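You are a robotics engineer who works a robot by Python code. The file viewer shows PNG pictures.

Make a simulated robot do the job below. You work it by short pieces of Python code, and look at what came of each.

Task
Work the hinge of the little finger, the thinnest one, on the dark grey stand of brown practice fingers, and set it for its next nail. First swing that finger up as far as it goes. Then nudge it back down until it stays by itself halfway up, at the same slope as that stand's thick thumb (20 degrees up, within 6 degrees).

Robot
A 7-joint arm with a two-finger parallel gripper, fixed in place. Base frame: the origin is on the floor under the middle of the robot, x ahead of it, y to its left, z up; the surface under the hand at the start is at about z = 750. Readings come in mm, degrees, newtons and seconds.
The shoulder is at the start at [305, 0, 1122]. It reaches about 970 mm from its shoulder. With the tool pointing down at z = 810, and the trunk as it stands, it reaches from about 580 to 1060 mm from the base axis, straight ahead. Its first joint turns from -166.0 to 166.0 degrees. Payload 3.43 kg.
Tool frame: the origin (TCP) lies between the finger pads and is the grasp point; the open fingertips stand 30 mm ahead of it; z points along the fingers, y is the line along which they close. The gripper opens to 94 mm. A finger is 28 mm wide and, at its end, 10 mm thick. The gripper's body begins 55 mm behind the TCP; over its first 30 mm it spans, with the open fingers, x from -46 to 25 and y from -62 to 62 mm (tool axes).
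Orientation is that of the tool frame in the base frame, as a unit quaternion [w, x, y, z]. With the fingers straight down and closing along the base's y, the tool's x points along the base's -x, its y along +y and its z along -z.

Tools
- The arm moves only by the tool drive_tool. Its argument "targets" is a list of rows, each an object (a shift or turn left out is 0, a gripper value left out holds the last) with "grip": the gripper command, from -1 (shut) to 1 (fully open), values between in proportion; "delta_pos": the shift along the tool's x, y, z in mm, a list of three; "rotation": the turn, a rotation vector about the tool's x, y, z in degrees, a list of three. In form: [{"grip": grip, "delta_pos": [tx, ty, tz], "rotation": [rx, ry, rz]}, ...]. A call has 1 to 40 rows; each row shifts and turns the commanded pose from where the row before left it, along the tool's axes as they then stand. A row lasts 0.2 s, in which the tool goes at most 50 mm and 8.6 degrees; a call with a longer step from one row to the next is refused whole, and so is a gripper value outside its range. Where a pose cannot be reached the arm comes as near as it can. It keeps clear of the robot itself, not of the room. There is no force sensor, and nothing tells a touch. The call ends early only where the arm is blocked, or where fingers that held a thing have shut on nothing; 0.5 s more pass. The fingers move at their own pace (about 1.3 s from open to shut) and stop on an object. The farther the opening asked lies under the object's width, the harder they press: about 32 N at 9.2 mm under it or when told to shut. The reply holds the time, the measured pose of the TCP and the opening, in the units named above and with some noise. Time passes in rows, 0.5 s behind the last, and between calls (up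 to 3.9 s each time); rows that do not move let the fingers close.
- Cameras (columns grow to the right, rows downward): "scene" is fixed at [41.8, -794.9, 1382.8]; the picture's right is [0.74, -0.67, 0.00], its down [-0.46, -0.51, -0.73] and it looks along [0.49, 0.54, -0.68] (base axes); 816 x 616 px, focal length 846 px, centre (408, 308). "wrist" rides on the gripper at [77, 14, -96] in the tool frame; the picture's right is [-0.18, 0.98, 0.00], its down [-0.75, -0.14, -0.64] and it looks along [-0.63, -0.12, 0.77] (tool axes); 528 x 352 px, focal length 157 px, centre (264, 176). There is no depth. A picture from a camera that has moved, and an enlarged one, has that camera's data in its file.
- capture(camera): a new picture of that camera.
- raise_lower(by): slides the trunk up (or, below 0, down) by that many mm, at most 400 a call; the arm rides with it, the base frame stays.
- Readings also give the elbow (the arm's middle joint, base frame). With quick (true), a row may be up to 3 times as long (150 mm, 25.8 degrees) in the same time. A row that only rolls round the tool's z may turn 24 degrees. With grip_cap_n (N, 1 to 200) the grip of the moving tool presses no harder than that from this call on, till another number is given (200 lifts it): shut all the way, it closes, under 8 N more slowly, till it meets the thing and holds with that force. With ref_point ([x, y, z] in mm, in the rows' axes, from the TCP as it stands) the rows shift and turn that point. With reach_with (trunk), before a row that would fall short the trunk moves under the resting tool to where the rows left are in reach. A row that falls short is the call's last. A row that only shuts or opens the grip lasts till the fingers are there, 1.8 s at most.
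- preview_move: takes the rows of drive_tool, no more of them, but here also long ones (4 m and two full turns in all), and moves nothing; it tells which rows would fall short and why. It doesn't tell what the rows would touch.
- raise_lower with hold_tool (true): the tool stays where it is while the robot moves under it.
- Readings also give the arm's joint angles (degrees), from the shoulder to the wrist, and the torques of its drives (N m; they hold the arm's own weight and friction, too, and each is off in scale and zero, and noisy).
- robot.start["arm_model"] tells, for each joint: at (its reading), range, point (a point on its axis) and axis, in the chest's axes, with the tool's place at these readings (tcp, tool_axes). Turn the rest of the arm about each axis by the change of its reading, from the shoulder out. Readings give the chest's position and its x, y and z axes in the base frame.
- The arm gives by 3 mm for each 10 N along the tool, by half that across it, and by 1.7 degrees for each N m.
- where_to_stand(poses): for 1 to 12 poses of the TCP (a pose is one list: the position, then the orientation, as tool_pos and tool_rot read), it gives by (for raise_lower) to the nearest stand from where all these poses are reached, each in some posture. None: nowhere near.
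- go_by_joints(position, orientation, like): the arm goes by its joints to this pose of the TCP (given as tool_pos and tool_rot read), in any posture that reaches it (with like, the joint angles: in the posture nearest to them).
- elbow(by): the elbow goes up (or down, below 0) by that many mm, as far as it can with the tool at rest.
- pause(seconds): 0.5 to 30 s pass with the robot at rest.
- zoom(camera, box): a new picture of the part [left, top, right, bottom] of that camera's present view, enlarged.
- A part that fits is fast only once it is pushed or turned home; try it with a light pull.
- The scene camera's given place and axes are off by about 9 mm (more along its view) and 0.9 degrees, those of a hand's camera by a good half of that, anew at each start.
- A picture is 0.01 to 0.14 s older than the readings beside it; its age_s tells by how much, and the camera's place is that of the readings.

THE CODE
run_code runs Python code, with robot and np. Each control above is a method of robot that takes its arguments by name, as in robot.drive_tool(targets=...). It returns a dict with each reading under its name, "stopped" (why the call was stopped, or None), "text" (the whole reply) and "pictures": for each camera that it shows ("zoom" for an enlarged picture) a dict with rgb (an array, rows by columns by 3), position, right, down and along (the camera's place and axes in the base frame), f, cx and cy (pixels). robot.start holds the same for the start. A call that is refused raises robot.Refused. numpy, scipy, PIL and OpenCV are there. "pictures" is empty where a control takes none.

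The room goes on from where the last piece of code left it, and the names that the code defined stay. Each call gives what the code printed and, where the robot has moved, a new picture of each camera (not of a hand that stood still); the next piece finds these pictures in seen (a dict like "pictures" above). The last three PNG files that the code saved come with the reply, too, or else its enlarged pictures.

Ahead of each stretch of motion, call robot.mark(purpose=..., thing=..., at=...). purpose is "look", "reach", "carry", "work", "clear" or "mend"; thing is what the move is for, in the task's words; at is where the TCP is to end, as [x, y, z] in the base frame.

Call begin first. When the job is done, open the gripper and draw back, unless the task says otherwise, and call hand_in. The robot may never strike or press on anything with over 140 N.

Request:
begin()

```text
The code runs in /workdir/runs/start0.
time_s: 0.0
tool_pos: [442.9, -373.7, 1077.4]
tool_rot: [-0.001, -0.001, 1.0, 0.0]
gripper_width: 94.0
joint angles: [10.5, 105.4, 73.4, 123.5, 68.1, 94.8, 42.8]
joint torques: [0.93, 19.27, -6.83, -3.63, 0.1, -0.29, -0.13]
elbow: [676.3, -105.5, 1239.4]
trunk travel left (down, up): [-237.0, 253.0]
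chest position: [307.1, -0.0, 1122.2]
chest axes: [[1.0, 0.0002, -0.0014], [-0.0002, 1.0, 0.0004], [0.0014, -0.0004, 1.0]]
at 0 s; pictures: scene, wrist
```

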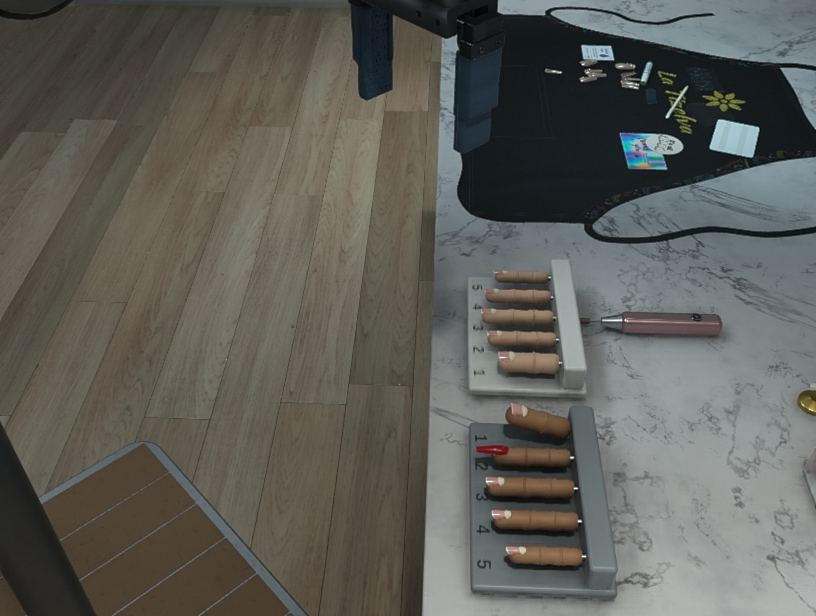

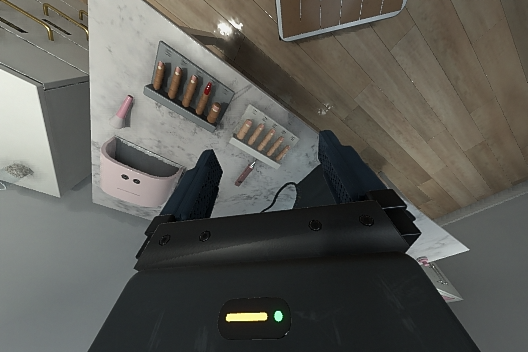

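```python
print(robot.start.keys())
for k,v in robot.start.items():
    if k not in('pictures',): print(k,v)
for c,p in robot.start['pictures'].items():
    print(c,{k:v for k,v in p.items() if k!='rgb'})
z1=robot.zoom(camera='scene',box=[450,390,650,610])
z2=robot.zoom(camera='scene',box=[490,505,626,607])
z3=robot.zoom(camera='wrist',box=[130,30,250,140])
for z in (z1,z2,z3):
    print({k:(v if k!='rgb' else v.shape) for k,v in z['pictures']['zoom'].items()})
```

```text
dict_keys(['stopped', 'text', 'time_s', 'tool_pos', 'tool_rot', 'gripper_width', 'joint angles', 'joint torques', 'elbow', 'trunk travel left (down, up)', 'chest position', 'chest axes', 'pictures', 'arm_model'])
stopped None
text time_s: 0.0
tool_pos: [442.9, -373.7, 1077.4]
tool_rot: [-0.001, -0.001, 1.0, 0.0]
gripper_width: 94.0
joint angles: [10.5, 105.4, 73.4, 123.5, 68.1, 94.8, 42.8]
joint torques: [0.93, 19.27, -6.83, -3.63, 0.1, -0.29, -0.13]
elbow: [676.3, -105.5, 1239.4]
trunk travel left (down, up): [-237.0, 253.0]
chest position: [307.1, -0.0, 1122.2]
chest axes: [[1.0, 0.0002, -0.0014], [-0.0002, 1.0, 0.0004], [0.0014, -0.0004, 1.0]]
time_s 0.0
tool_pos [442.9, -373.7, 1077.4]
tool_rot [-0.001, -0.001, 1.0, 0.0]
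gripper_width 94.0
joint angles [10.5, 105.4, 73.4, 123.5, 68.1, 94.8, 42.8]
joint torques [0.93, 19.27, -6.83, -3.63, 0.1, -0.29, -0.13]
elbow [676.3, -105.5, 1239.4]
trunk travel left (down, up) [-237.0, 253.0]
chest position [307.1, -0.0, 1122.2]
chest axes [[1.0, 0.0002, -0.0014], [-0.0002, 1.0, 0.0004], [0.0014, -0.0004, 1.0]]
arm_model {'at': [10.48, 105.35, 73.44, 123.52, 68.06, 94.78, 42.82], 'range': [[-164.0, 164.0], [-84.0, 124.0], [-147.0, 147.0], [2.0, 147.0], [-164.0, 164.0], [-115.0, 115.0], [-172.0, 172.0]], 'point': [[-1.8, 0.5, 101.3], [-1.6, 0.4, 1.3], [112.9, -20.7, 33.5], [370.5, -106.4, 119.2], [312.4, -209.6, 143.2], [134.8, -374.1, 163.2], [135.0, -374.2, 93.2]], 'axis': [[0.0014, -0.0004, -1.0], [-0.1819, -0.9833, 0.0001], [0.9479, -0.1753, 0.2662], [0.199, -0.3268, -0.9239], [-0.7309, -0.6775, 0.0822], [0.6799, -0.7333, 0.0015], [0.0018, -0.0003, -1.0]], 'slides': [False, False, False, False, False, False, False], 'tcp': [135.2, -374.2, -41.8], 'tool_axes': [[-1.0, -0.0003, -0.0018], [-0.0003, 1.0, -0.0003], [0.0018, -0.0003, -1.0]]}
scene {'position': array([  41.8, -794.9, 1382.8]), 'right': array([ 0.7423, -0.6701,  0.    ]), 'down': array([-0.4571, -0.5064, -0.7311]), 'along': array([ 0.4899,  0.5427, -0.6822]), 'f': 846.2, 'cx': 408.0, 'cy': 308.0, 'age_s': 0.099}
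wrist {'position': array([ 366. , -361.4, 1173.4]), 'right': array([ 0.1845,  0.9828, -0.0011]), 'down': array([ 0.7545, -0.141 ,  0.641 ]), 'along': array([ 0.63  , -0.119 , -0.7674]), 'f': 156.8, 'cx': 264.0, 'cy': 176.0, 'age_s': 0.104}
{'position': array([  41.8, -794.9, 1382.8]), 'right': array([ 0.7423, -0.6701,  0.    ]), 'down': array([-0.4571, -0.5064, -0.7311]), 'along': array([ 0.4899,  0.5427, -0.6822]), 'f': 2369.4, 'cx': 10.4, 'cy': -229.6, 'age_s': 0.099, 'rgb': (616, 816, 3)}
{'position': array([  41.8, -794.9, 1382.8]), 'right': array([ 0.7423, -0.6701,  0.    ]), 'down': array([-0.4571, -0.5064, -0.7311]), 'along': array([ 0.4899,  0.5427, -0.6822]), 'f': 5077.3, 'cx': -492.0, 'cy': -1180.0, 'age_s': 0.099, 'rgb': (616, 816, 3)}
{'position': array([ 366. , -361.4, 1173.4]), 'right': array([ 0.1845,  0.9828, -0.0011]), 'down': array([ 0.7545, -0.141 ,  0.641 ]), 'along': array([ 0.63  , -0.119 , -0.7674]), 'f': 501.8, 'cx': 500.8, 'cy': 467.2, 'age_s': 0.104, 'rgb': (352, 528, 3)}
at 0 s; pictures: 002_zoom.png, 003_zoom.png, 004_zoom.png
```

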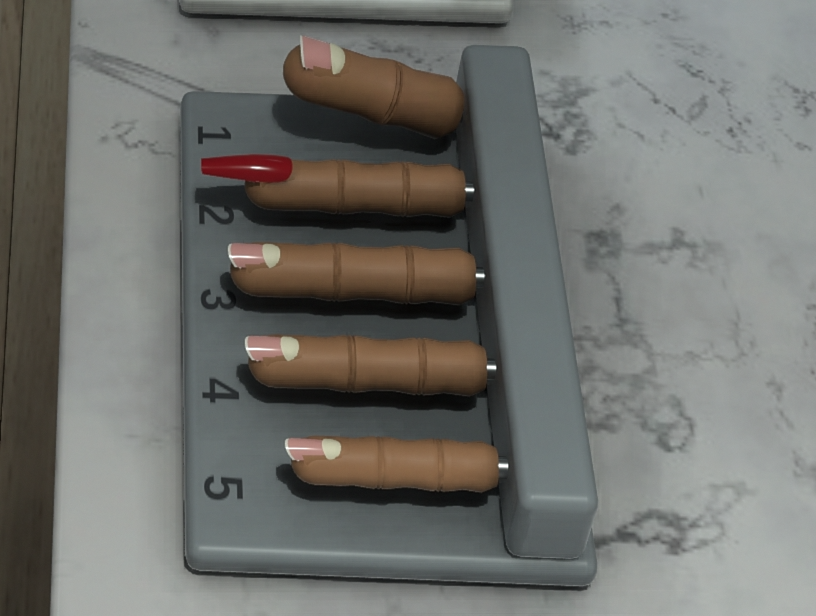

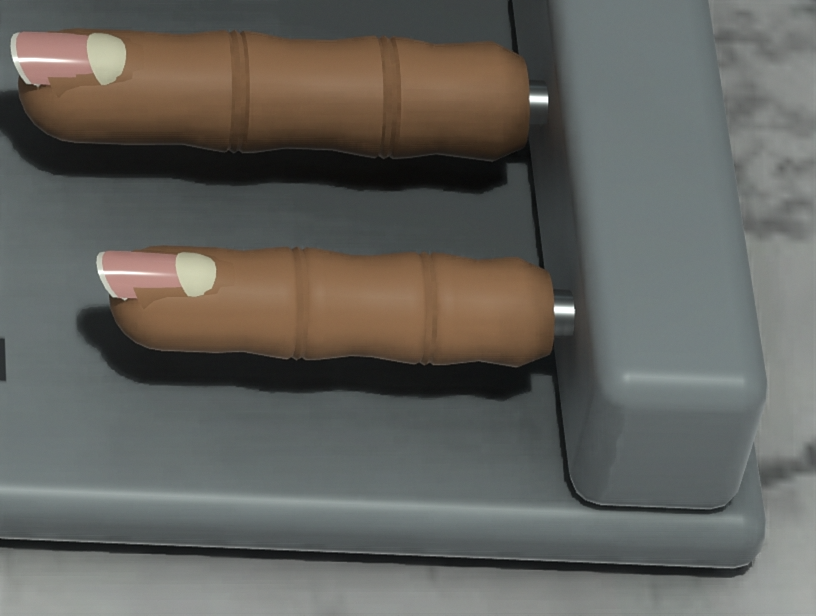

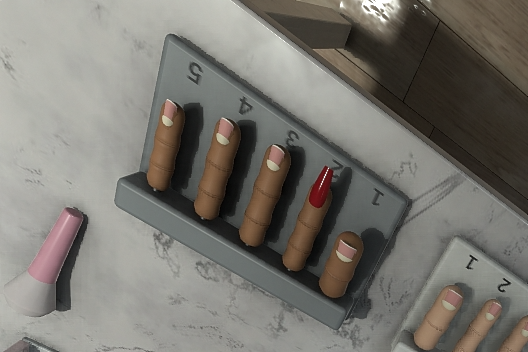

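```python
Z={}
Z['s1']=z1['pictures']['zoom'];Z['s2']=z2['pictures']['zoom'];Z['w1']=z3['pictures']['zoom']
Z['w2']=robot.zoom(camera='wrist',box=[125,38,213,97])['pictures']['zoom']
Z['w3']=robot.zoom(camera='wrist',box=[165,78,253,137])['pictures']['zoom']
Z['s3']=robot.zoom(camera='scene',box=[465,390,601,492])['pictures']['zoom']
def ray(p,u,v):
    d=p['along']+p['right']*(u-p['cx'])/p['f']+p['down']*(v-p['cy'])/p['f']
    return np.array(p['position'],float),d/np.linalg.norm(d)
def tri(*obs):
    A=np.zeros((3,3));b=np.zeros(3);rs=[]
    for p,u,v in obs:
        o,d=ray(p,u,v);M=np.eye(3)-np.outer(d,d);A+=M;b+=M@o;rs.append((o,M))
    x=np.linalg.solve(A,b)
    return x,[float(np.linalg.norm(M@(x-o))) for o,M in rs]
def onz(p,u,v,z):
    o,d=ray(p,u,v);return o+d*(z-o[2])/d[2]
def proj(p,x):
    d=np.array(x)-p['position'];return np.array([p['cx']+p['f']*(d@p['right'])/(d@p['along']),p['cy']+p['f']*(d@p['down'])/(d@p['along'])])
np.set_printoptions(precision=2,suppress=True)
```

```text
at 0 s; pictures: 005_zoom.png, 006_zoom.png, 007_zoom.png
```

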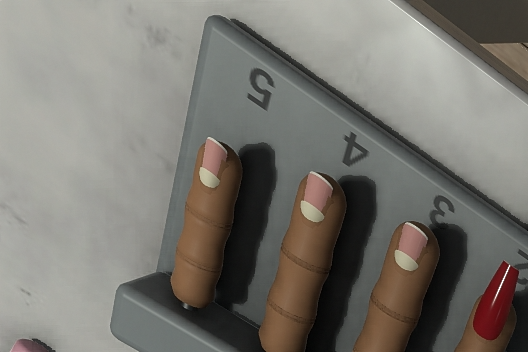

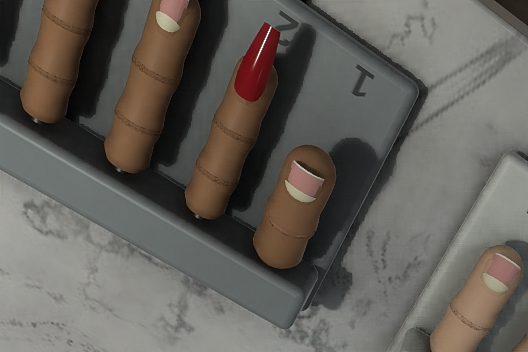

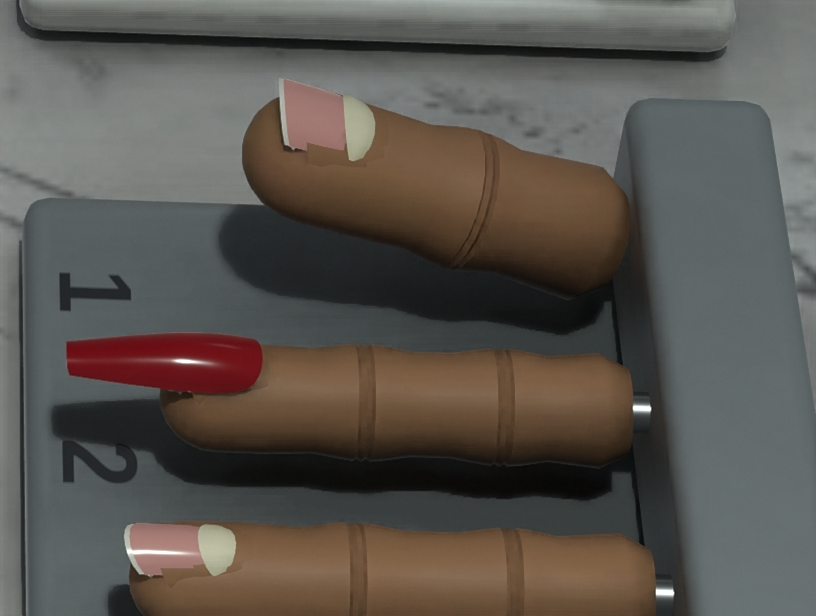

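```python
pts={
'lun5':((Z['s2'],196,273),(Z['w2'],209,178)),
'nailtip5':((Z['s2'],100,272),(Z['w2'],217,140)),
'lun4':((Z['s2'],106,58),(Z['w2'],312,213)),
'nailtip4':((Z['s2'],14,55),(Z['w2'],321,175)),
'lun3':((Z['s3'],217,548),(Z['w2'],405,262)),
'pin5':((Z['s2'],564,313),(Z['w2'],186,305)),
'pin2':((Z['s3'],642,412),(Z['w3'],197,216)),
'pin3':((Z['s3'],664,594),(Z['w3'],120,169)),
'pin4':((Z['s2'],539,102),(Z['w3'],36,120)),
'redtip':((Z['s3'],67,358),(Z['w3'],272,26)),
'lun1':((Z['s3'],359,125),(Z['w3'],299,193)),
'n5':((Z['s1'],223,488),(Z['w2'],260,88)),
'n4':((Z['s1'],221,390),(Z['w2'],355,150)),
'n1':((Z['s3'],92,293),(Z['w3'],362,81)),
'c5':((Z['s1'],193,552),(Z['w2'],214,20)),
'c1':((Z['s3'],35,206),(Z['w3'],415,87)),
}
P={}
for k,o in pts.items():
    x,r=tri(*o);P[k]=x;print(k,x,np.round(r,1))
for a,b in [('c5','c1'),('n5','n1'),('pin5','pin2')]:
    d=P[b]-P[a];print(d,np.linalg.norm(d),np.degrees(np.arctan2(d[1],d[0])))
```

```text
lun5 [ 359.75 -584.94  770.49] [2.3 2.3]
nailtip5 [ 350.4  -575.94  769.92] [2.2 2.2]
lun4 [ 375.73 -553.99  770.98] [2.7 2.7]
nailtip4 [ 366.16 -544.96  771.01] [2.4 2.4]
lun3 [ 395.98 -527.59  771.92] [3. 3.]
pin5 [ 394.8  -620.77  765.9 ] [2.4 2.4]
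pin2 [ 464.78 -550.58  766.27] [3.2 3.2]
pin3 [ 441.62 -573.63  766.02] [2.8 2.8]
pin4 [ 418.3  -597.38  766.03] [2.7 2.7]
redtip [ 404.03 -489.19  772.21] [2.9 2.9]
lun1 [ 458.41 -496.23  789.34] [2.9 2.9]
n5 [ 338.54 -564.16  746.4 ] [2.5 2.5]
n4 [ 361.86 -540.13  746.12] [2.1 2.1]
n1 [ 432.   -469.34  745.35] [3. 3.]
c5 [ 318.57 -571.3   742.63] [2.2 2.2]
c1 [ 438.97 -449.37  742.75] [2.6 2.6]
[120.4  121.93   0.12] 171.35149661153244 45.36149963525943
[93.45 94.81 -1.05] 133.1339946826688 45.41367363800798
[69.98 70.19  0.38] 99.1123551066323 45.087595685366196
at 0 s; pictures: none, as the robot has not moved
```

```python
Z['g1']=robot.zoom(camera='scene',box=[320,0,540,166])['pictures']['zoom']
Z['g2']=robot.zoom(camera='wrist',box=[120,135,270,235])['pictures']['zoom']
Z['g3']=robot.zoom(camera='wrist',box=[290,120,440,220])['pictures']['zoom']
```

```text
at 0 s; pictures: 008_zoom.png, 009_zoom.png, 010_zoom.png
```

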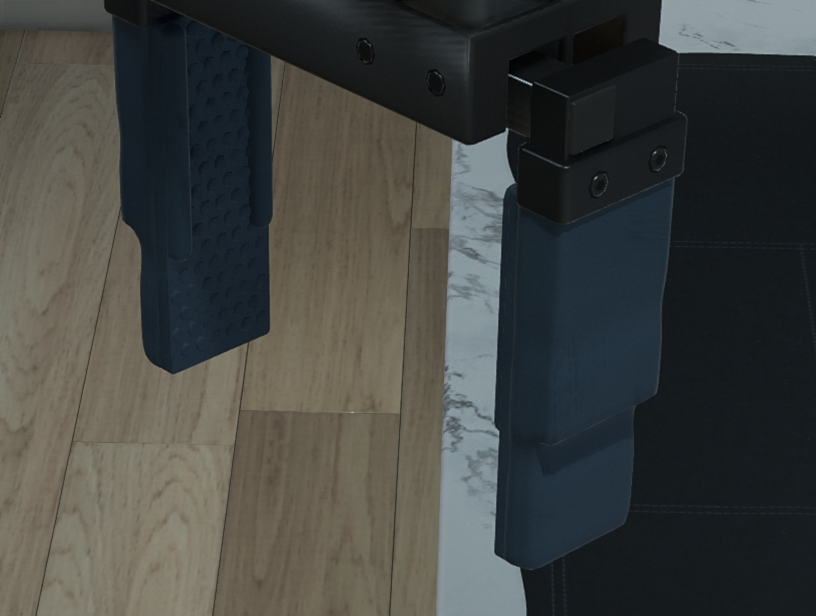

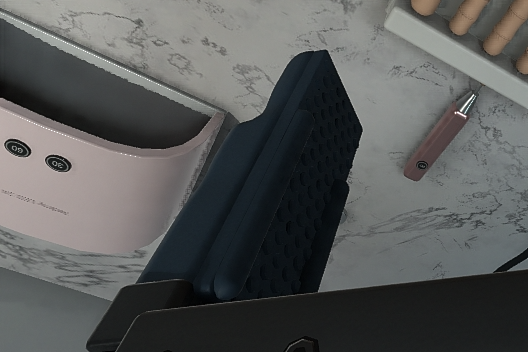

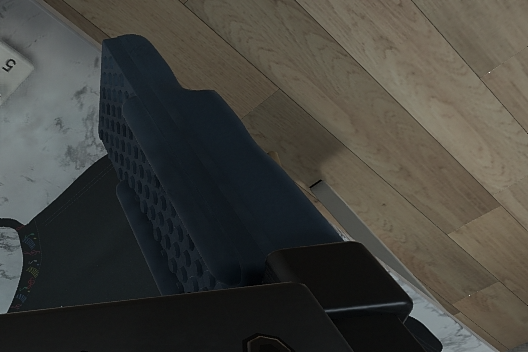

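```python
from scipy.spatial.transform import Rotation as Rot
def q2R(q): return Rot.from_quat([q[1],q[2],q[3],q[0]]).as_matrix()
def R2q(R):
    q=Rot.from_matrix(R).as_quat();return [float(q[3]),float(q[0]),float(q[1]),float(q[2])]
p0=np.array(robot.start['tool_pos']);R0=q2R(robot.start['tool_rot'])
for c,obs in [((14,47,30),{'g1':(173,374),'g3':(102,40)}),((-14,47,30),{'g1':(270,333),'g3':(99,137)}),((14,-47,30),{'g1':(495,552),'g2':(327,50)}),((-14,-47,30),{'g2':(363,131)})]:
    x=p0+R0@np.array(c)
    for k,uv in obs.items():
        o,d=ray(Z[k],*uv); e=(x-o)-d*((x-o)@d)
        print(c,k,proj(Z[k],x),uv,'err',e)
# jaw profile on plane x_tool=14
def onplane(p,u,v,n,x0):
    o,d=ray(p,u,v);return o+d*((x0-o)@n)/(d@n)
for uv in [(102,40),(130,34),(148,40),(182,88),(213,90),(240,120),(262,155),(338,238),(124,100)]:
    x=onplane(Z['g3'],*uv,R0[:,0],p0+R0[:,0]*14);print(uv,R0.T@(x-p0))
for uv in [(173,374),(155,368),(144,352),(140,236),(123,220),(120,150),(114,20)]:
    x=onplane(Z['g1'],*uv,R0[:,0],p0+R0[:,0]*14);print(uv,R0.T@(x-p0))
```

```text
(14, 47, 30) g1 [202.74 354.66] (173, 374) err [ 6.26 -2.64  3.37]
(14, 47, 30) g3 [99.85 37.08] (102, 40) err [-0.65 -0.43 -0.45]
(-14, 47, 30) g1 [300.12 312.  ] (270, 333) err [ 6.41 -2.78  3.85]
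(-14, 47, 30) g3 [ 96.5  133.66] (99, 137) err [-0.76 -0.52 -0.7 ]
(14, -47, 30) g1 [511.42 530.08] (495, 552) err [ 3.82 -0.56  3.7 ]
(14, -47, 30) g2 [327.69  48.46] (327, 50) err [-0.3   0.23 -0.26]
(-14, -47, 30) g2 [365.25 131.22] (363, 131) err [ 0.23  0.56 -0.1 ]
(102, 40) [14.   47.07 28.27]
(130, 34) [14.   53.68 28.86]
(148, 40) [14.   56.36 24.41]
(182, 88) [14.   55.76  2.18]
(213, 90) [14.   60.65 -0.27]
(240, 120) [ 14.    60.86 -11.21]
(262, 155) [ 14.    59.75 -21.65]
(338, 238) [ 14.    60.48 -41.35]
(124, 100) [14.   44.27  1.18]
(173, 374) [14.   57.34 38.91]
(155, 368) [14.   63.52 40.  ]
(144, 352) [14.   67.14 37.6 ]
(140, 236) [14.   66.84 10.09]
(123, 220) [14.   72.43  8.51]
(120, 150) [14.   72.36 -7.33]
(114, 20) [ 14.    72.38 -35.37]
at 0 s; pictures: none, as the robot has not moved
```

```python
from scipy.optimize import least_squares
for k in Z:
    Z[k]['cam']='scene' if abs(Z[k]['position'][0]-41.8)<0.1 else 'wrist'
    Z[k]['tp']=p0;Z[k]['tR']=R0
def corr(p,th):
    q=dict(p);C=np.c_[p['right'],p['down'],p['along']]
    U,_,Vt=np.linalg.svd(C);C=U@Vt
    t=th[:6] if p['cam']=='scene' else th[6:12]
    q['position']=np.array(p['position'])+C@t[:3]
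    C2=C@Rot.from_rotvec(np.radians(t[3:])).as_matrix()
    q['right'],q['down'],q['along']=C2.T
    return q
gobs=[(Z['g1'],(14,47,30),(173,374)),(Z['g1'],(-14,47,30),(270,333)),(Z['g1'],(14,-47,30),(495,553)),
      (Z['g3'],(14,47,30),(102,39)),(Z['g3'],(-14,47,30),(99,137)),(Z['g2'],(14,-47,30),(327,50)),(Z['g2'],(-14,-47,30),(363,131))]
pts={k:list(v) for k,v in pts.items()}
def BA():
    names=list(pts)
    def res(x):
        th=x[:12];r=list(th/np.array([6,6,9,.6,.6,.6,3,3,5,.35,.35,.35]))
        g=x[12:15];r+=list(g/np.array([.7,.5,.7]))
        for i,k in enumerate(names):
            X=x[15+3*i:18+3*i]
            for p,u,v in pts[k]:
                q=corr(p,th);dep=(X-q['position'])@q['along']
                r+=list((proj(q,X)-[u,v])*dep/q['f']/0.5)
        for p,c,uv in gobs:
            c=np.array(c,float);c=c+np.sign(c)*g
            q=corr(p,th);X=p['tp']+p['tR']@c;dep=(X-q['position'])@q['along']
            r+=list((proj(q,X)-uv)*dep/q['f']/0.5)
        return np.array(r)
    x0=np.r_[np.zeros(15),np.concatenate([tri(*pts[k])[0] for k in names])]
    s=least_squares(res,x0,loss='soft_l1')
    cov=np.linalg.inv(s.jac.T@s.jac);sd=np.sqrt(np.diag(cov))
    print('cost',s.cost,'th',s.x[:15],'\nsd',sd[:18])
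    return s.x[:12],{k:s.x[15+3*i:18+3*i] for i,k in enumerate(names)}
th,P=BA()
for k in P:print(k,P[k])
for a,b in [('c5','c1'),('n5','n1'),('pin5','pin2')]:
    d=P[b]-P[a];print(d,np.linalg.norm(d),np.degrees(np.arctan2(d[1],d[0])))
```

```text
cost 6.91431467354987 th [ 0.86 -3.92  7.68  0.2   0.33  0.3   0.11 -0.54  0.4  -0.05 -0.05 -0.1
 -0.26  0.42 -0.02] 
sd [3.55 4.22 9.31 0.38 0.31 0.25 0.95 0.96 1.89 0.3  0.32 0.24 0.31 0.57
 0.69 2.01 3.31 5.25]
lun5 [ 362.03 -582.52  778.49]
nailtip5 [ 352.85 -573.61  778.11]
lun4 [ 377.87 -552.13  779.07]
nailtip4 [ 368.41 -543.2   779.34]
lun3 [ 397.85 -526.26  780.07]
pin5 [ 396.49 -618.06  773.43]
pin2 [ 465.72 -549.29  773.61]
pin3 [ 442.78 -571.87  773.47]
pin4 [ 419.74 -595.14  773.51]
redtip [ 405.76 -488.56  780.78]
lun1 [ 459.4  -495.74  796.78]
n5 [ 341.29 -561.92  755.25]
n4 [ 364.12 -538.41  755.22]
n1 [ 433.25 -469.21  754.55]
c5 [ 321.62 -568.85  751.68]
c1 [ 440.   -449.63  752.33]
[118.38 119.22   0.65] 168.00886176083404 45.20159823617394
[91.97 92.71 -0.7 ] 130.58854408663845 45.23086262199332
[69.22 68.77  0.18] 97.57679563834057 44.812663039456915
at 0 s; pictures: none, as the robot has not moved
```

```python
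from scipy.spatial.transform import Slerp
yaw=np.radians(45.15)
V=np.array([np.cos(yaw),np.sin(yaw),0]);U=np.array([-np.sin(yaw),np.cos(yaw),0]);EZ=np.array([0,0,1.])
def Rtool(pitch):
    t=np.radians(pitch);z=-U*np.cos(t)-EZ*np.sin(t);x=-V;return np.c_[x,np.cross(z,x),z]
def rows_from(p,R,poses,grips=None):
    rows=[]
    for i,(p2,R2) in enumerate(poses):
        r={'delta_pos':[float(a) for a in R.T@(p2-p)],'rotation':[float(a) for a in np.degrees(Rot.from_matrix(R.T@R2).as_rotvec())]}
        if grips is not None:r['grip']=float(grips[i])
        rows.append(r);p,R=p2,R2
    return rows
W=38.
pin=np.array([396.5,-618,776.])
R1=Rtool(22)
L1=pin+U*92+EZ*9-V*2
p1=L1-R1@np.array([0,W/2,30])
print(p1,R2q(R1))
N=18
sl=Slerp([0,1],Rot.from_matrix([R0,R1]))
c1=p0+np.array([-60,-60,-90]);c2=p1-R1[:,2]*45+EZ*45
poses=[];grips=[]
for i in range(1,N+1):
    s=i/N;s=s*s*(3-2*s)
    pp=(1-s)**3*p0+3*(1-s)**2*s*c1+3*(1-s)*s*s*c2+s**3*p1
    poses.append((pp,sl(min(1,s*1.08)).as_matrix()));grips.append(W/47-1)
rows=rows_from(p0,R0,poses,grips)
print(max(np.linalg.norm(r['delta_pos']) for r in rows),max(np.linalg.norm(r['rotation']) for r in rows))
r=robot.preview_move(targets=rows);print(r)
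print(robot.where_to_stand(poses=[list(map(float,p1))+R2q(R1),list(map(float,p1-U*40-EZ*20))+R2q(R1),list(map(float,p1-U*50+EZ*25))+R2q(R1)]))
```

```text
[ 315.19 -539.94  813.85] [0.21466993912715857, -0.31826127286293115, 0.7655148978978937, -0.5163463184018899]
32.09075158117102 7.177186024823302
{'stopped': None, 'text': 'every row is in reach', 'every row is in reach': '', 'pictures': {}}
{'stopped': None, 'text': 'by: 0.0', 'by': 0.0, 'pictures': {}}
at 0 s; pictures: scene, wrist
```

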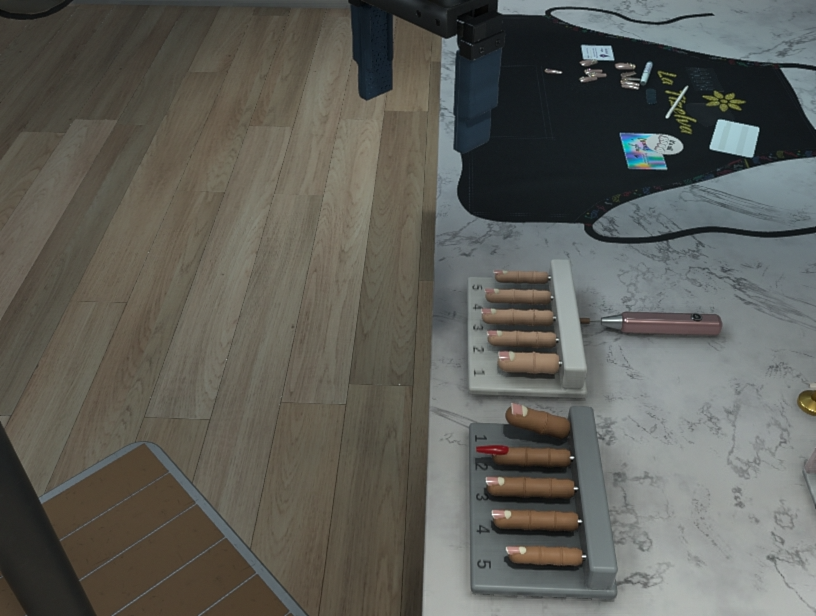

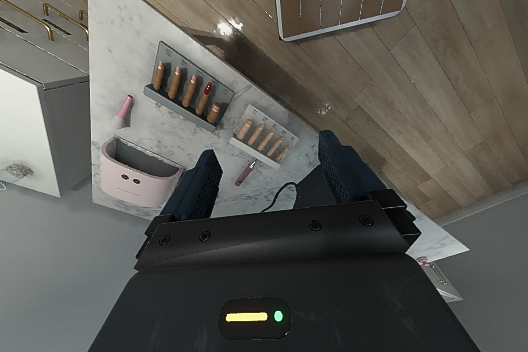

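```python
am=robot.start['arm_model'];ch=np.array(robot.start['chest position']);cR=np.array(robot.start['chest axes']).T
def fk(q):
    R=np.eye(3);t=np.zeros(3);ps=[];ax=[]
    for i in range(7):
        a=R@np.array(am['axis'][i]);p=R@np.array(am['point'][i])+t;ps.append(ch+cR@p);ax.append(cR@a)
        Ri=Rot.from_rotvec(a/np.linalg.norm(a)*np.radians(q[i]-am['at'][i])).as_matrix()
        R=Ri@R;t=Ri@(t-p)+p
    return ch+cR@(R@np.array(am['tcp'])+t),cR@R@np.array(am['tool_axes']).T,ps,ax
q=np.array(am['at'])
for pp,RR in poses:
    for it in range(10):
        p,R,ps,ax=fk(q)
        J=np.array([np.r_[np.cross(ax[i],p-ps[i])/300,ax[i]] for i in range(7)]).T
        e=np.r_[(pp-p)/300,Rot.from_matrix(RR@R.T).as_rotvec()]
        q=q+np.degrees(np.linalg.pinv(J)@e)
    print(q.round(0),ps[3].round(0),ps[5].round(0))
def tcp_for(L,R,w=None): return L-R@np.array([0,(w or W)/2,30])
ext=[(tcp_for(pin+U*a+EZ*b-V*2,R1),R1) for a,b in [(52,-9),(52,10),(44,30),(36,40),(60,0),(66,-8),(110,15),(130,60)]]
print(robot.preview_move(targets=rows_from(p0,R0,poses+ext))['text'])
```

```text
[ 10. 105.  74. 124.  69.  94.  42.] [ 678. -107. 1239.] [ 441. -373. 1280.]
[ 11. 105.  75. 125.  71.  92.  40.] [ 678. -110. 1238.] [ 433. -371. 1273.]
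[ 12. 105.  76. 127.  75.  90.  36.] [ 676. -117. 1237.] [ 421. -369. 1261.]
[ 14. 105.  78. 129.  80.  87.  30.] [ 673. -127. 1236.] [ 405. -366. 1245.]
[ 16. 105.  81. 131.  87.  85.  23.] [ 667. -143. 1235.] [ 384. -364. 1223.]
[ 19. 105.  85. 133.  95.  83.  14.] [ 658. -165. 1233.] [ 360. -362. 1198.]
[ 24. 105.  90. 135. 105.  84.   4.] [ 645. -194. 1227.] [ 333. -362. 1168.]
[ 30. 104.  96. 135. 114.  86.  -7.] [ 627. -227. 1217.] [ 305. -362. 1134.]
[ 36. 102. 102. 135. 123.  90. -16.] [ 605. -261. 1200.] [ 277. -365. 1098.]
[ 41. 100. 107. 133. 131.  95. -25.] [ 580. -291. 1180.] [ 250. -368. 1061.]
[ 47.  97. 112. 130. 138. 100. -31.] [ 555. -316. 1158.] [ 227. -374. 1024.]
[ 51.  94. 116. 126. 144. 104. -37.] [ 532. -335. 1136.] [ 208. -380.  989.]
[ 54.  92. 119. 122. 148. 108. -41.] [ 512. -347. 1116.] [ 193. -386.  956.]
[ 57.  89. 121. 119. 151. 111. -45.] [ 496. -356. 1099.] [ 182. -393.  928.]
[ 59.  88. 123. 116. 154. 114. -47.] [ 485. -361. 1085.] [ 176. -398.  905.]
[ 59.  87. 124. 114. 154. 113. -47.] [ 484. -360. 1081.] [ 178. -403.  897.]
[ 59.  87. 124. 114. 155. 112. -47.] [ 484. -360. 1079.] [ 180. -405.  892.]
[ 59.  87. 124. 113. 155. 112. -47.] [ 484. -360. 1078.] [ 181. -406.  891.]
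every row is in reach
at 0 s; pictures: scene, wrist
```

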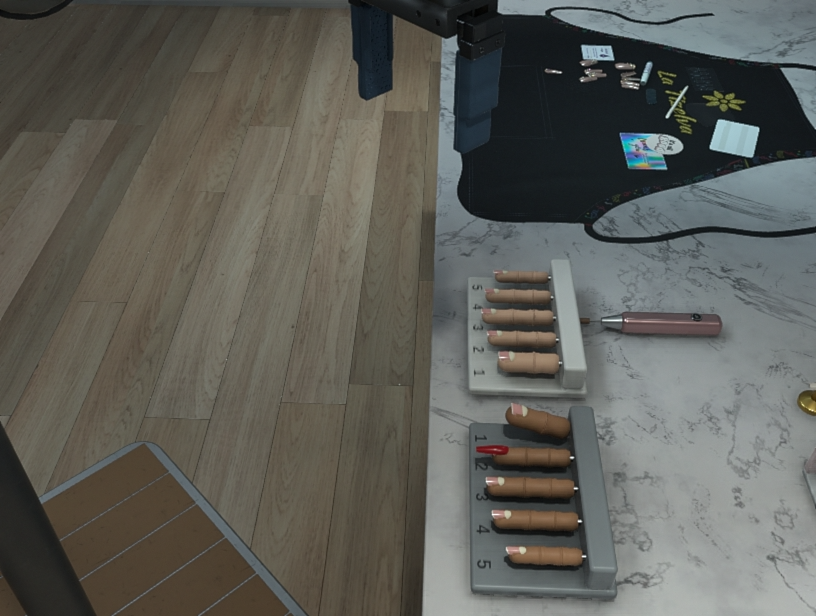

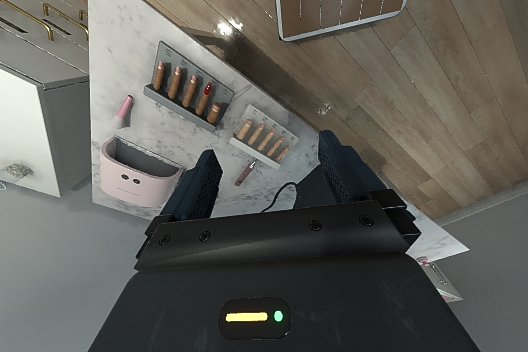

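```python
poses=[]
for i in range(1,N+1):
    s=i/N;s=s*s*(3-2*s)
    pp=(1-s)**3*p0+3*(1-s)**2*s*c1+3*(1-s)*s*s*c2+s**3*p1
    poses.append((pp,sl(s).as_matrix()))
rows=rows_from(p0,R0,poses,grips)
robot.mark(purpose='reach',thing='little finger on the dark grey stand',at=[float(a) for a in p1])
r=robot.drive_tool(targets=rows);print(r['text'])
cmd=(p1.copy(),R1.copy())
def zz(name,cam,box,r):
    p=robot.zoom(camera=cam,box=box)['pictures']['zoom'];p['cam']=cam;p['tp']=np.array(r['tool_pos']);p['tR']=q2R(r['tool_rot']);Z[name]=p;return p
```

```text
time_s: 4.6
tool_pos: [314.7, -538.8, 814.4]
tool_rot: [0.214, -0.316, 0.767, -0.516]
gripper_width: 38.2
joint angles: [65.0, 95.1, 131.8, 114.2, 145.3, 106.4, -57.1]
joint torques: [0.53, 24.22, -5.79, -0.44, 0.5, 0.62, -0.11]
elbow: [448.1, -377.5, 1125.5]
joints allow a turn about the tool's z of: [240.0, -130.0]
trunk travel left (down, up): [-237.0, 253.0]
chest position: [306.3, -0.6, 1116.6]
chest axes: [[1.0, 0.0, -0.0011], [0.0, 1.0, 0.0009], [0.0011, -0.0009, 1.0]]
at 5 s; pictures: scene, wrist
```

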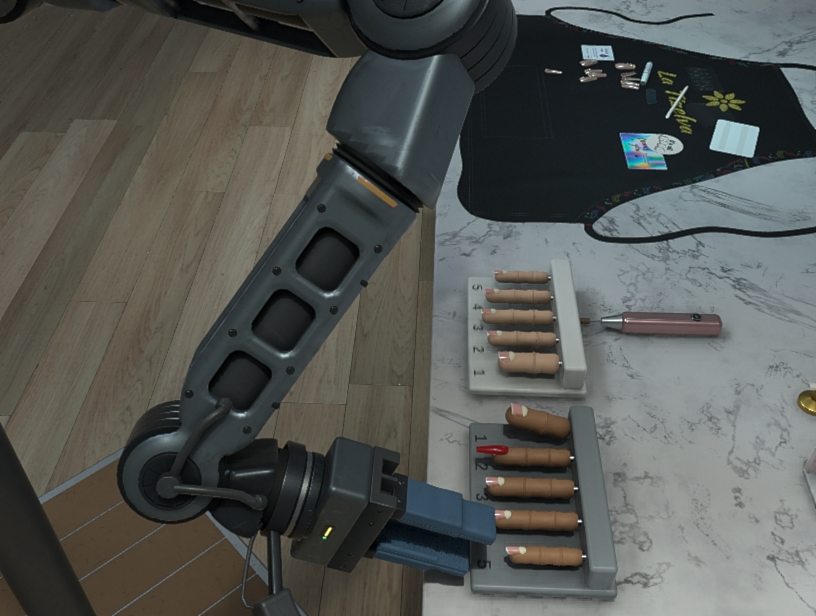

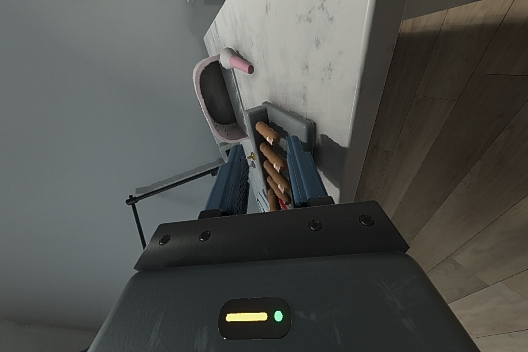

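```python
rA=r
zz('a_s','scene',[425,490,561,592],r)
zz('a_w1','wrist',[225,98,321,162],r)
zz('a_w2','wrist',[220,130,340,210],r)
from PIL import Image
def big(n,f=2):
    im=Image.fromarray(Z[n]['rgb']);im.resize((im.width*f,im.height*f),Image.BICUBIC).save(n+'.png')
big('a_s',1);big('a_w1');big('a_w2')
```

```text
at 5 s; pictures: a_s.png, a_w1.png, a_w2.png
```

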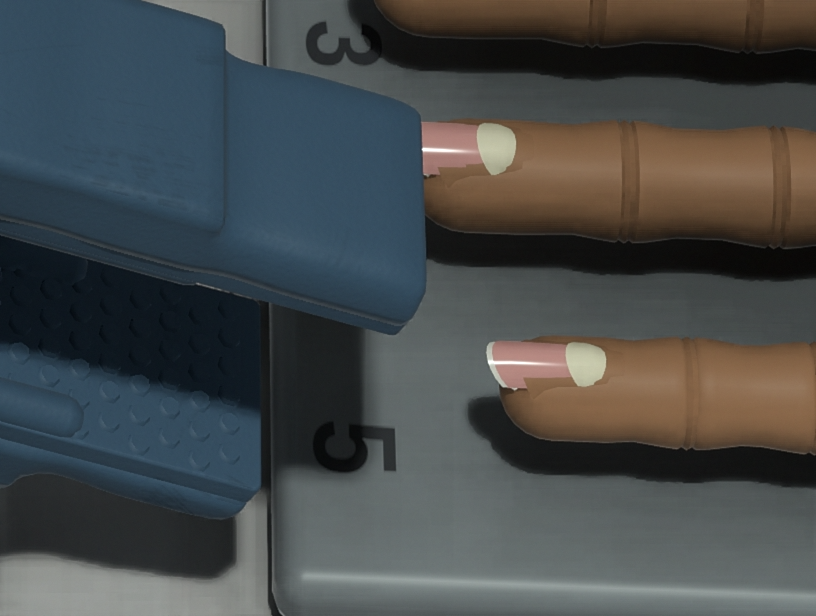

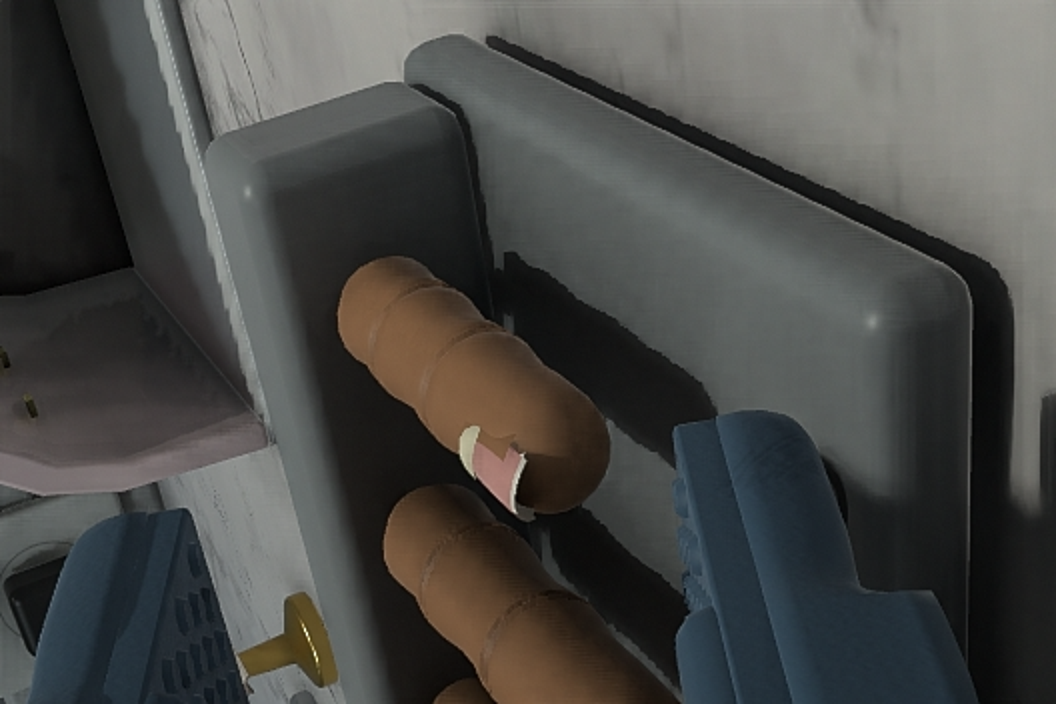

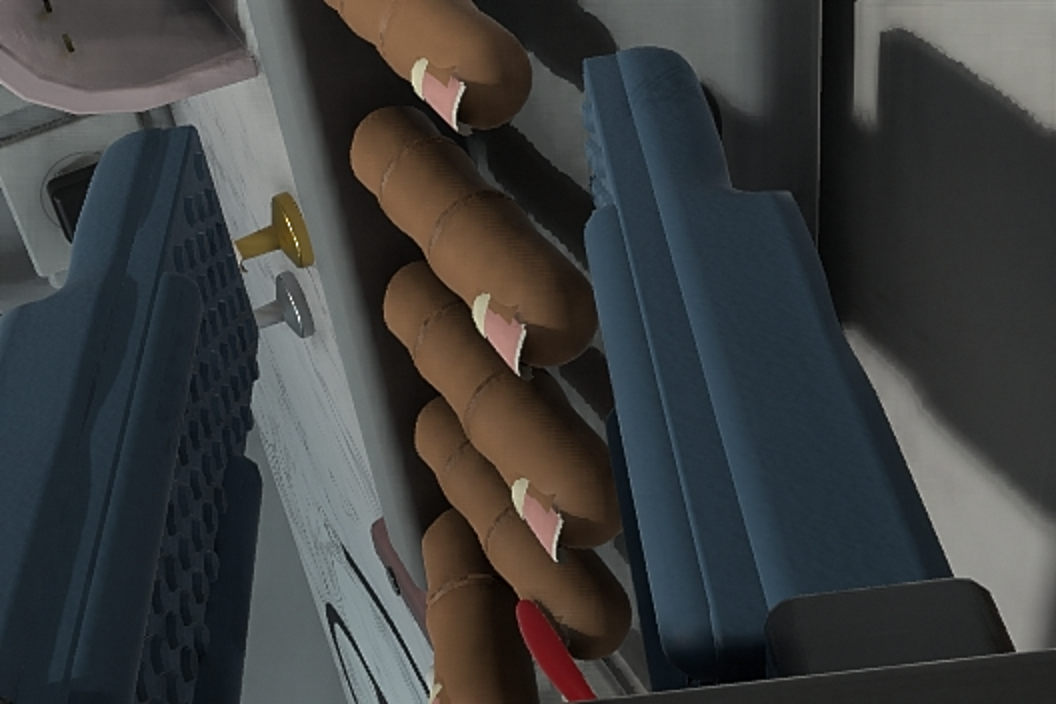

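```python
h=38.2/2
gobs+=[(Z['a_s'],(14,h,30),(260,489)),(Z['a_s'],(14,-h,30),(396,335)),(Z['a_w1'],(14,h,30),(673/2,426/2)),(Z['a_w1'],(14,-h,30),(189/2,508/2)),(Z['a_w2'],(-14,-h,30),(259/2,335/2))]
pts['nailtip5'].append((Z['a_w1'],515/2,490/2))
pts['nailtip4'].append((Z['a_w2'],518/2,356/2))
pts['lun5'].append((Z['a_w1'],466/2,456/2))
pts['lun4'].append((Z['a_w2'],478/2,318/2))
pts['lun3'].append((Z['a_w2'],516/2,498/2))
pts['nc5']=[(Z['a_s'],503,386),(Z['a_w1'],526/2,456/2),(Z['w2'],207,138)]
pts['lc5']=[(Z['a_s'],584,386),(Z['a_w1'],478/2,427/2)]
th,P=BA()
for k in P:print(k,P[k])
for a,b in [('c5','c1'),('n5','n1'),('pin5','pin2')]:
    d=P[b]-P[a];print(d,np.linalg.norm(d),np.degrees(np.arctan2(d[1],d[0])))
def loc(x): d=x-P['pin5'];return np.array([d@U,d@V,d[2]])
for k in P:print(k,loc(P[k]))
```

```text
cost 20.87817654861166 th [ 0.21 -2.59 18.76  0.55  0.41  0.19 -0.06  0.06 -0.2  -0.08 -0.19 -0.22
 -0.19  0.34 -0.28] 
sd [3.1  4.03 1.17 0.33 0.27 0.13 0.76 0.83 1.33 0.2  0.22 0.17 0.28 0.32
 0.67 0.78 0.6  0.68]
lun5 [ 362.1  -579.8   787.19]
nailtip5 [ 353.06 -571.38  786.74]
lun4 [ 377.65 -550.05  787.92]
nailtip4 [ 368.39 -541.61  787.72]
lun3 [ 397.3  -524.79  788.53]
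pin5 [ 395.82 -614.62  782.37]
pin2 [ 463.8  -547.18  782.34]
pin3 [ 441.28 -569.33  782.25]
pin4 [ 418.65 -592.16  782.36]
redtip [ 405.12 -487.73  788.97]
lun1 [ 457.74 -494.68  804.64]
n5 [ 341.8  -559.72  764.46]
n4 [ 364.22 -536.64  764.33]
n1 [ 432.08 -468.72  763.55]
c5 [ 322.52 -566.52  761.05]
c1 [ 438.7  -449.48  761.41]
nc5 [ 351.98 -574.54  785.26]
lc5 [ 360.3  -581.44  785.38]
[116.18 117.04   0.36] 164.91222770446913 45.21260262164717
[90.28 91.   -0.91] 128.18558453923774 45.22698077374602
[67.97 67.44 -0.04] 95.75333234893694 44.77506232927471
lun5 [48.47  0.9   4.82]
nailtip5 [60.8   0.49  4.36]
lun4 [58.42 32.96  5.55]
nailtip4 [70.94 32.41  5.35]
lun3 [62.3  64.73  6.16]
pin5 [0. 0. 0.]
pin2 [-0.63 95.75 -0.04]
pin3 [-0.29 64.17 -0.12]
pin4 [-0.34 32.02 -0.02]
redtip [82.9  96.51  6.6 ]
lun1 [ 40.69 128.69  22.27]
n5 [ 77.01   0.83 -17.91]
n4 [ 77.4   32.99 -18.04]
n1 [ 77.19 129.01 -18.82]
c5 [ 85.89 -17.6  -21.33]
c1 [ 86.07 147.31 -20.96]
nc5 [59.34 -2.51  2.89]
lc5 [48.58 -1.54  3.01]
at 5 s; pictures: none, as the robot has not moved
```

```python
import cv2
O=P['pin5'].copy()
def wpt(a,b,c): return O+U*a+V*b+EZ*c
# silhouette rays -> capsule fit
sil=[('a_w1',(610,447)),('a_w1',(600,412)),('a_w1',(580,390)),('a_w1',(550,370)),('a_w1',(600,485)),('a_w1',(575,508)),('a_w1',(545,514)),('a_w1',(450,448)),('a_w1',(432,430)),('a_w1',(390,390)),('a_w1',(480,312)),
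     ('a_s',(560,441)),('a_s',(620,443)),('a_s',(520,430)),('a_s',(505,411)),('a_s',(499,390)),('a_s',(560,336)),('a_s',(630,338)),('a_s',(750,343)),('a_s',(750,446))]
def capres(x):
    out=[]
    for n,uv in sil:
        k=2 if n=='a_w1' else 1
        o,d=ray(corr(Z[n],th),uv[0]/k,uv[1]/k)
        ss=np.linspace(5,x[0],400);X=np.array([wpt(s,x[1],x[2]) for s in ss])-o
        out.append(np.min(np.linalg.norm(X-np.outer(X@d,d),axis=1))-x[3])
    return out
s=least_squares(capres,[53,0,-1,7]);print(s.x,np.round(s.fun,1))
cap=s.x
def overlay(n,lines,f=1,name=None):
    im=cv2.resize(Z[n]['rgb'],None,fx=f,fy=f,interpolation=cv2.INTER_CUBIC).copy();q=corr(Z[n],th)
    for pl,col in lines:
        uv=np.array([proj(q,x)*f for x in pl]).round().astype(np.int32);cv2.polylines(im,[uv],False,col,1,cv2.LINE_AA)
    Image.fromarray(im).save((name or n)+'_o.png')
# wall foot line: seen in both
def line_v(obs):
    A=[];b=[]
    for n,uv in obs:
        o,d=ray(corr(Z[n],th),*uv);o=loc(o);d=np.array([d@U,d@V,d[2]]);nn=np.array([-d[2],d[0]]);nn/=np.linalg.norm(nn);A.append(nn);b.append(nn@o[[0,2]])
    x=np.linalg.lstsq(np.array(A),np.array(b),rcond=None)[0];return x,np.array(A)@x-b
print('wall foot',line_v([('s2',(535,200)),('s2',(565,430)),('a_w1',(466/2,150/2)),('a_w1',(488/2,280/2))]))
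for uv in [(553,313),(575,313),(564,304),(564,334)]:
    print(uv,loc(onz(corr(Z['s2'],th),*uv,O[2]+cap[2])))
lines=[([wpt(-2,cap[1],cap[2]),wpt(cap[0]+cap[3],cap[1],cap[2])],(0,255,0)),([wpt(-22,-20,-18),wpt(88,-20,-18),wpt(88,60,-18)],(255,255,0)),([wpt(-2,-18,-18),wpt(-2,60,-18)],(255,0,0))]
overlay('a_w1',lines,2);overlay('s2',lines)
```

```text
[52.38  1.52 -2.6   6.62] [-0.1 -0.   0.1 -0.1  0.   0.  -0.1  0.1 -0.   0.   0.2  0.  -0.   0.1
 -0.  -0.  -0.   0.  -0.  -0.2]
wall foot (array([ -1.85, -18.76]), array([-0.1 ,  0.1 , -0.02,  0.02]))
(553, 313) [ 1.08  1.44 -2.6 ]
(575, 313) [-1.8   1.57 -2.6 ]
(564, 304) [-0.51  2.83 -2.6 ]
(564, 334) [-0.02 -1.58 -2.6 ]
at 5 s; pictures: a_w1_o.png, s2_o.png
```

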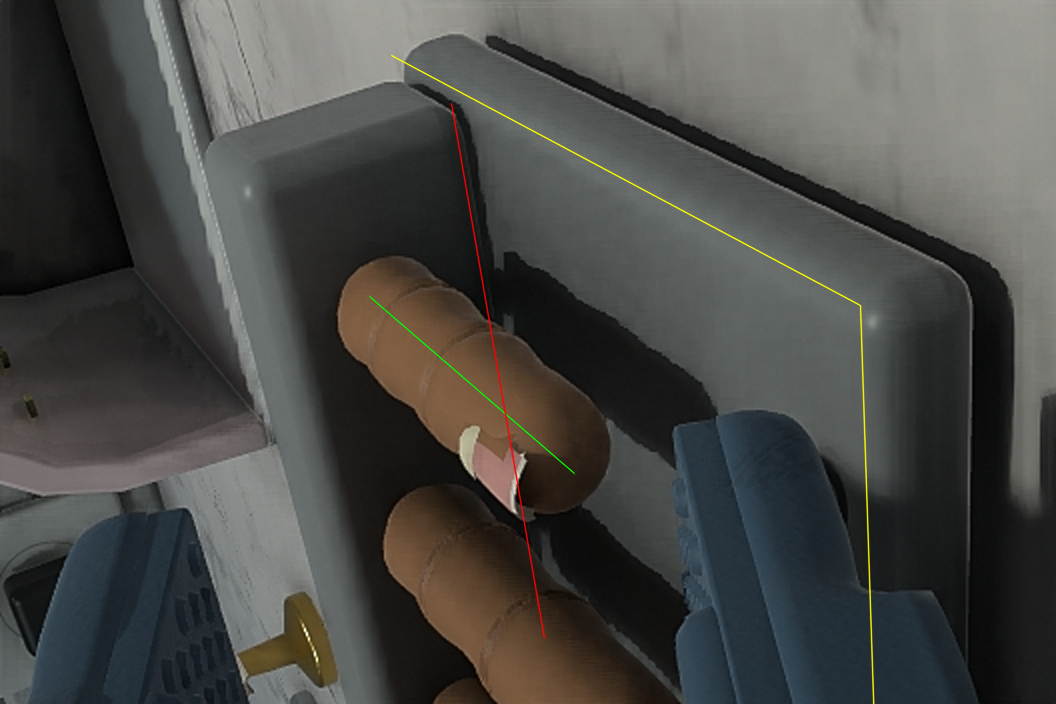

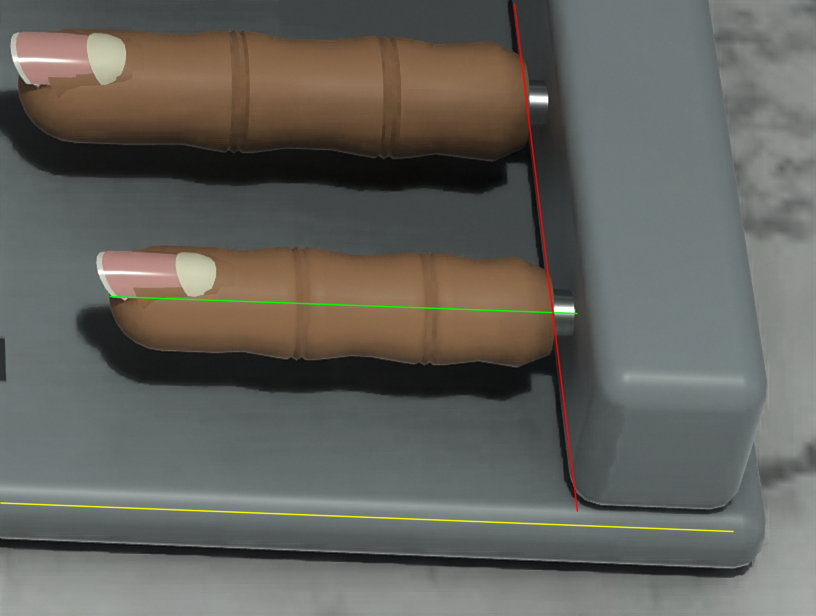

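```python
def Lof(r,sgn=1):
    return loc(np.array(r['tool_pos'])+q2R(r['tool_rot'])@np.array([0,sgn*r['gripper_width']/2,30]))
Lc=Lof(rA);print(Lc)
def go(path,purpose=None,thing='little finger on the dark grey stand'):
    # path: list of (u,v,z) for the lower jaw's inner tip edge; orientation stays
    global Lc,r
    rows=[];prev=Lc
    for a in path:
        a=np.array(a,float);d=a-prev;dw=U*d[0]+V*d[1]+EZ*d[2]
        rows.append({'delta_pos':[float(b) for b in R1.T@dw]});prev=a
    if purpose: robot.mark(purpose=purpose,thing=thing,at=[float(b) for b in tcp_for(wpt(*prev),R1)])
    r=robot.drive_tool(targets=rows);Lc=prev
    print(r['stopped'],r['tool_pos'],r['tool_rot'],r['gripper_width'],r['joint torques'],'L',Lof(r),'aim',Lc)
    return r
go([(86,-1.5,1),(76,-1,-3),(67,-.5,-6),(62,0,-7.2),(60,0,-7.6)],'reach')
rB=r
zz('b_s','scene',[470,495,606,597],r);zz('b_w','wrist',[235,105,331,169],r)
big('b_s',1);big('b_w')
```

```text
[90.37 -3.5   3.05]
None [339.5, -559.8, 803.3] [0.214, -0.315, 0.767, -0.516] 38.2 [0.43, 24.39, -5.29, -0.69, 0.62, 0.49, -0.13] L [57.96 -0.9  -8.04] aim [60.   0.  -7.6]
at 6 s; pictures: scene, wrist, b_s.png, b_w.png
```

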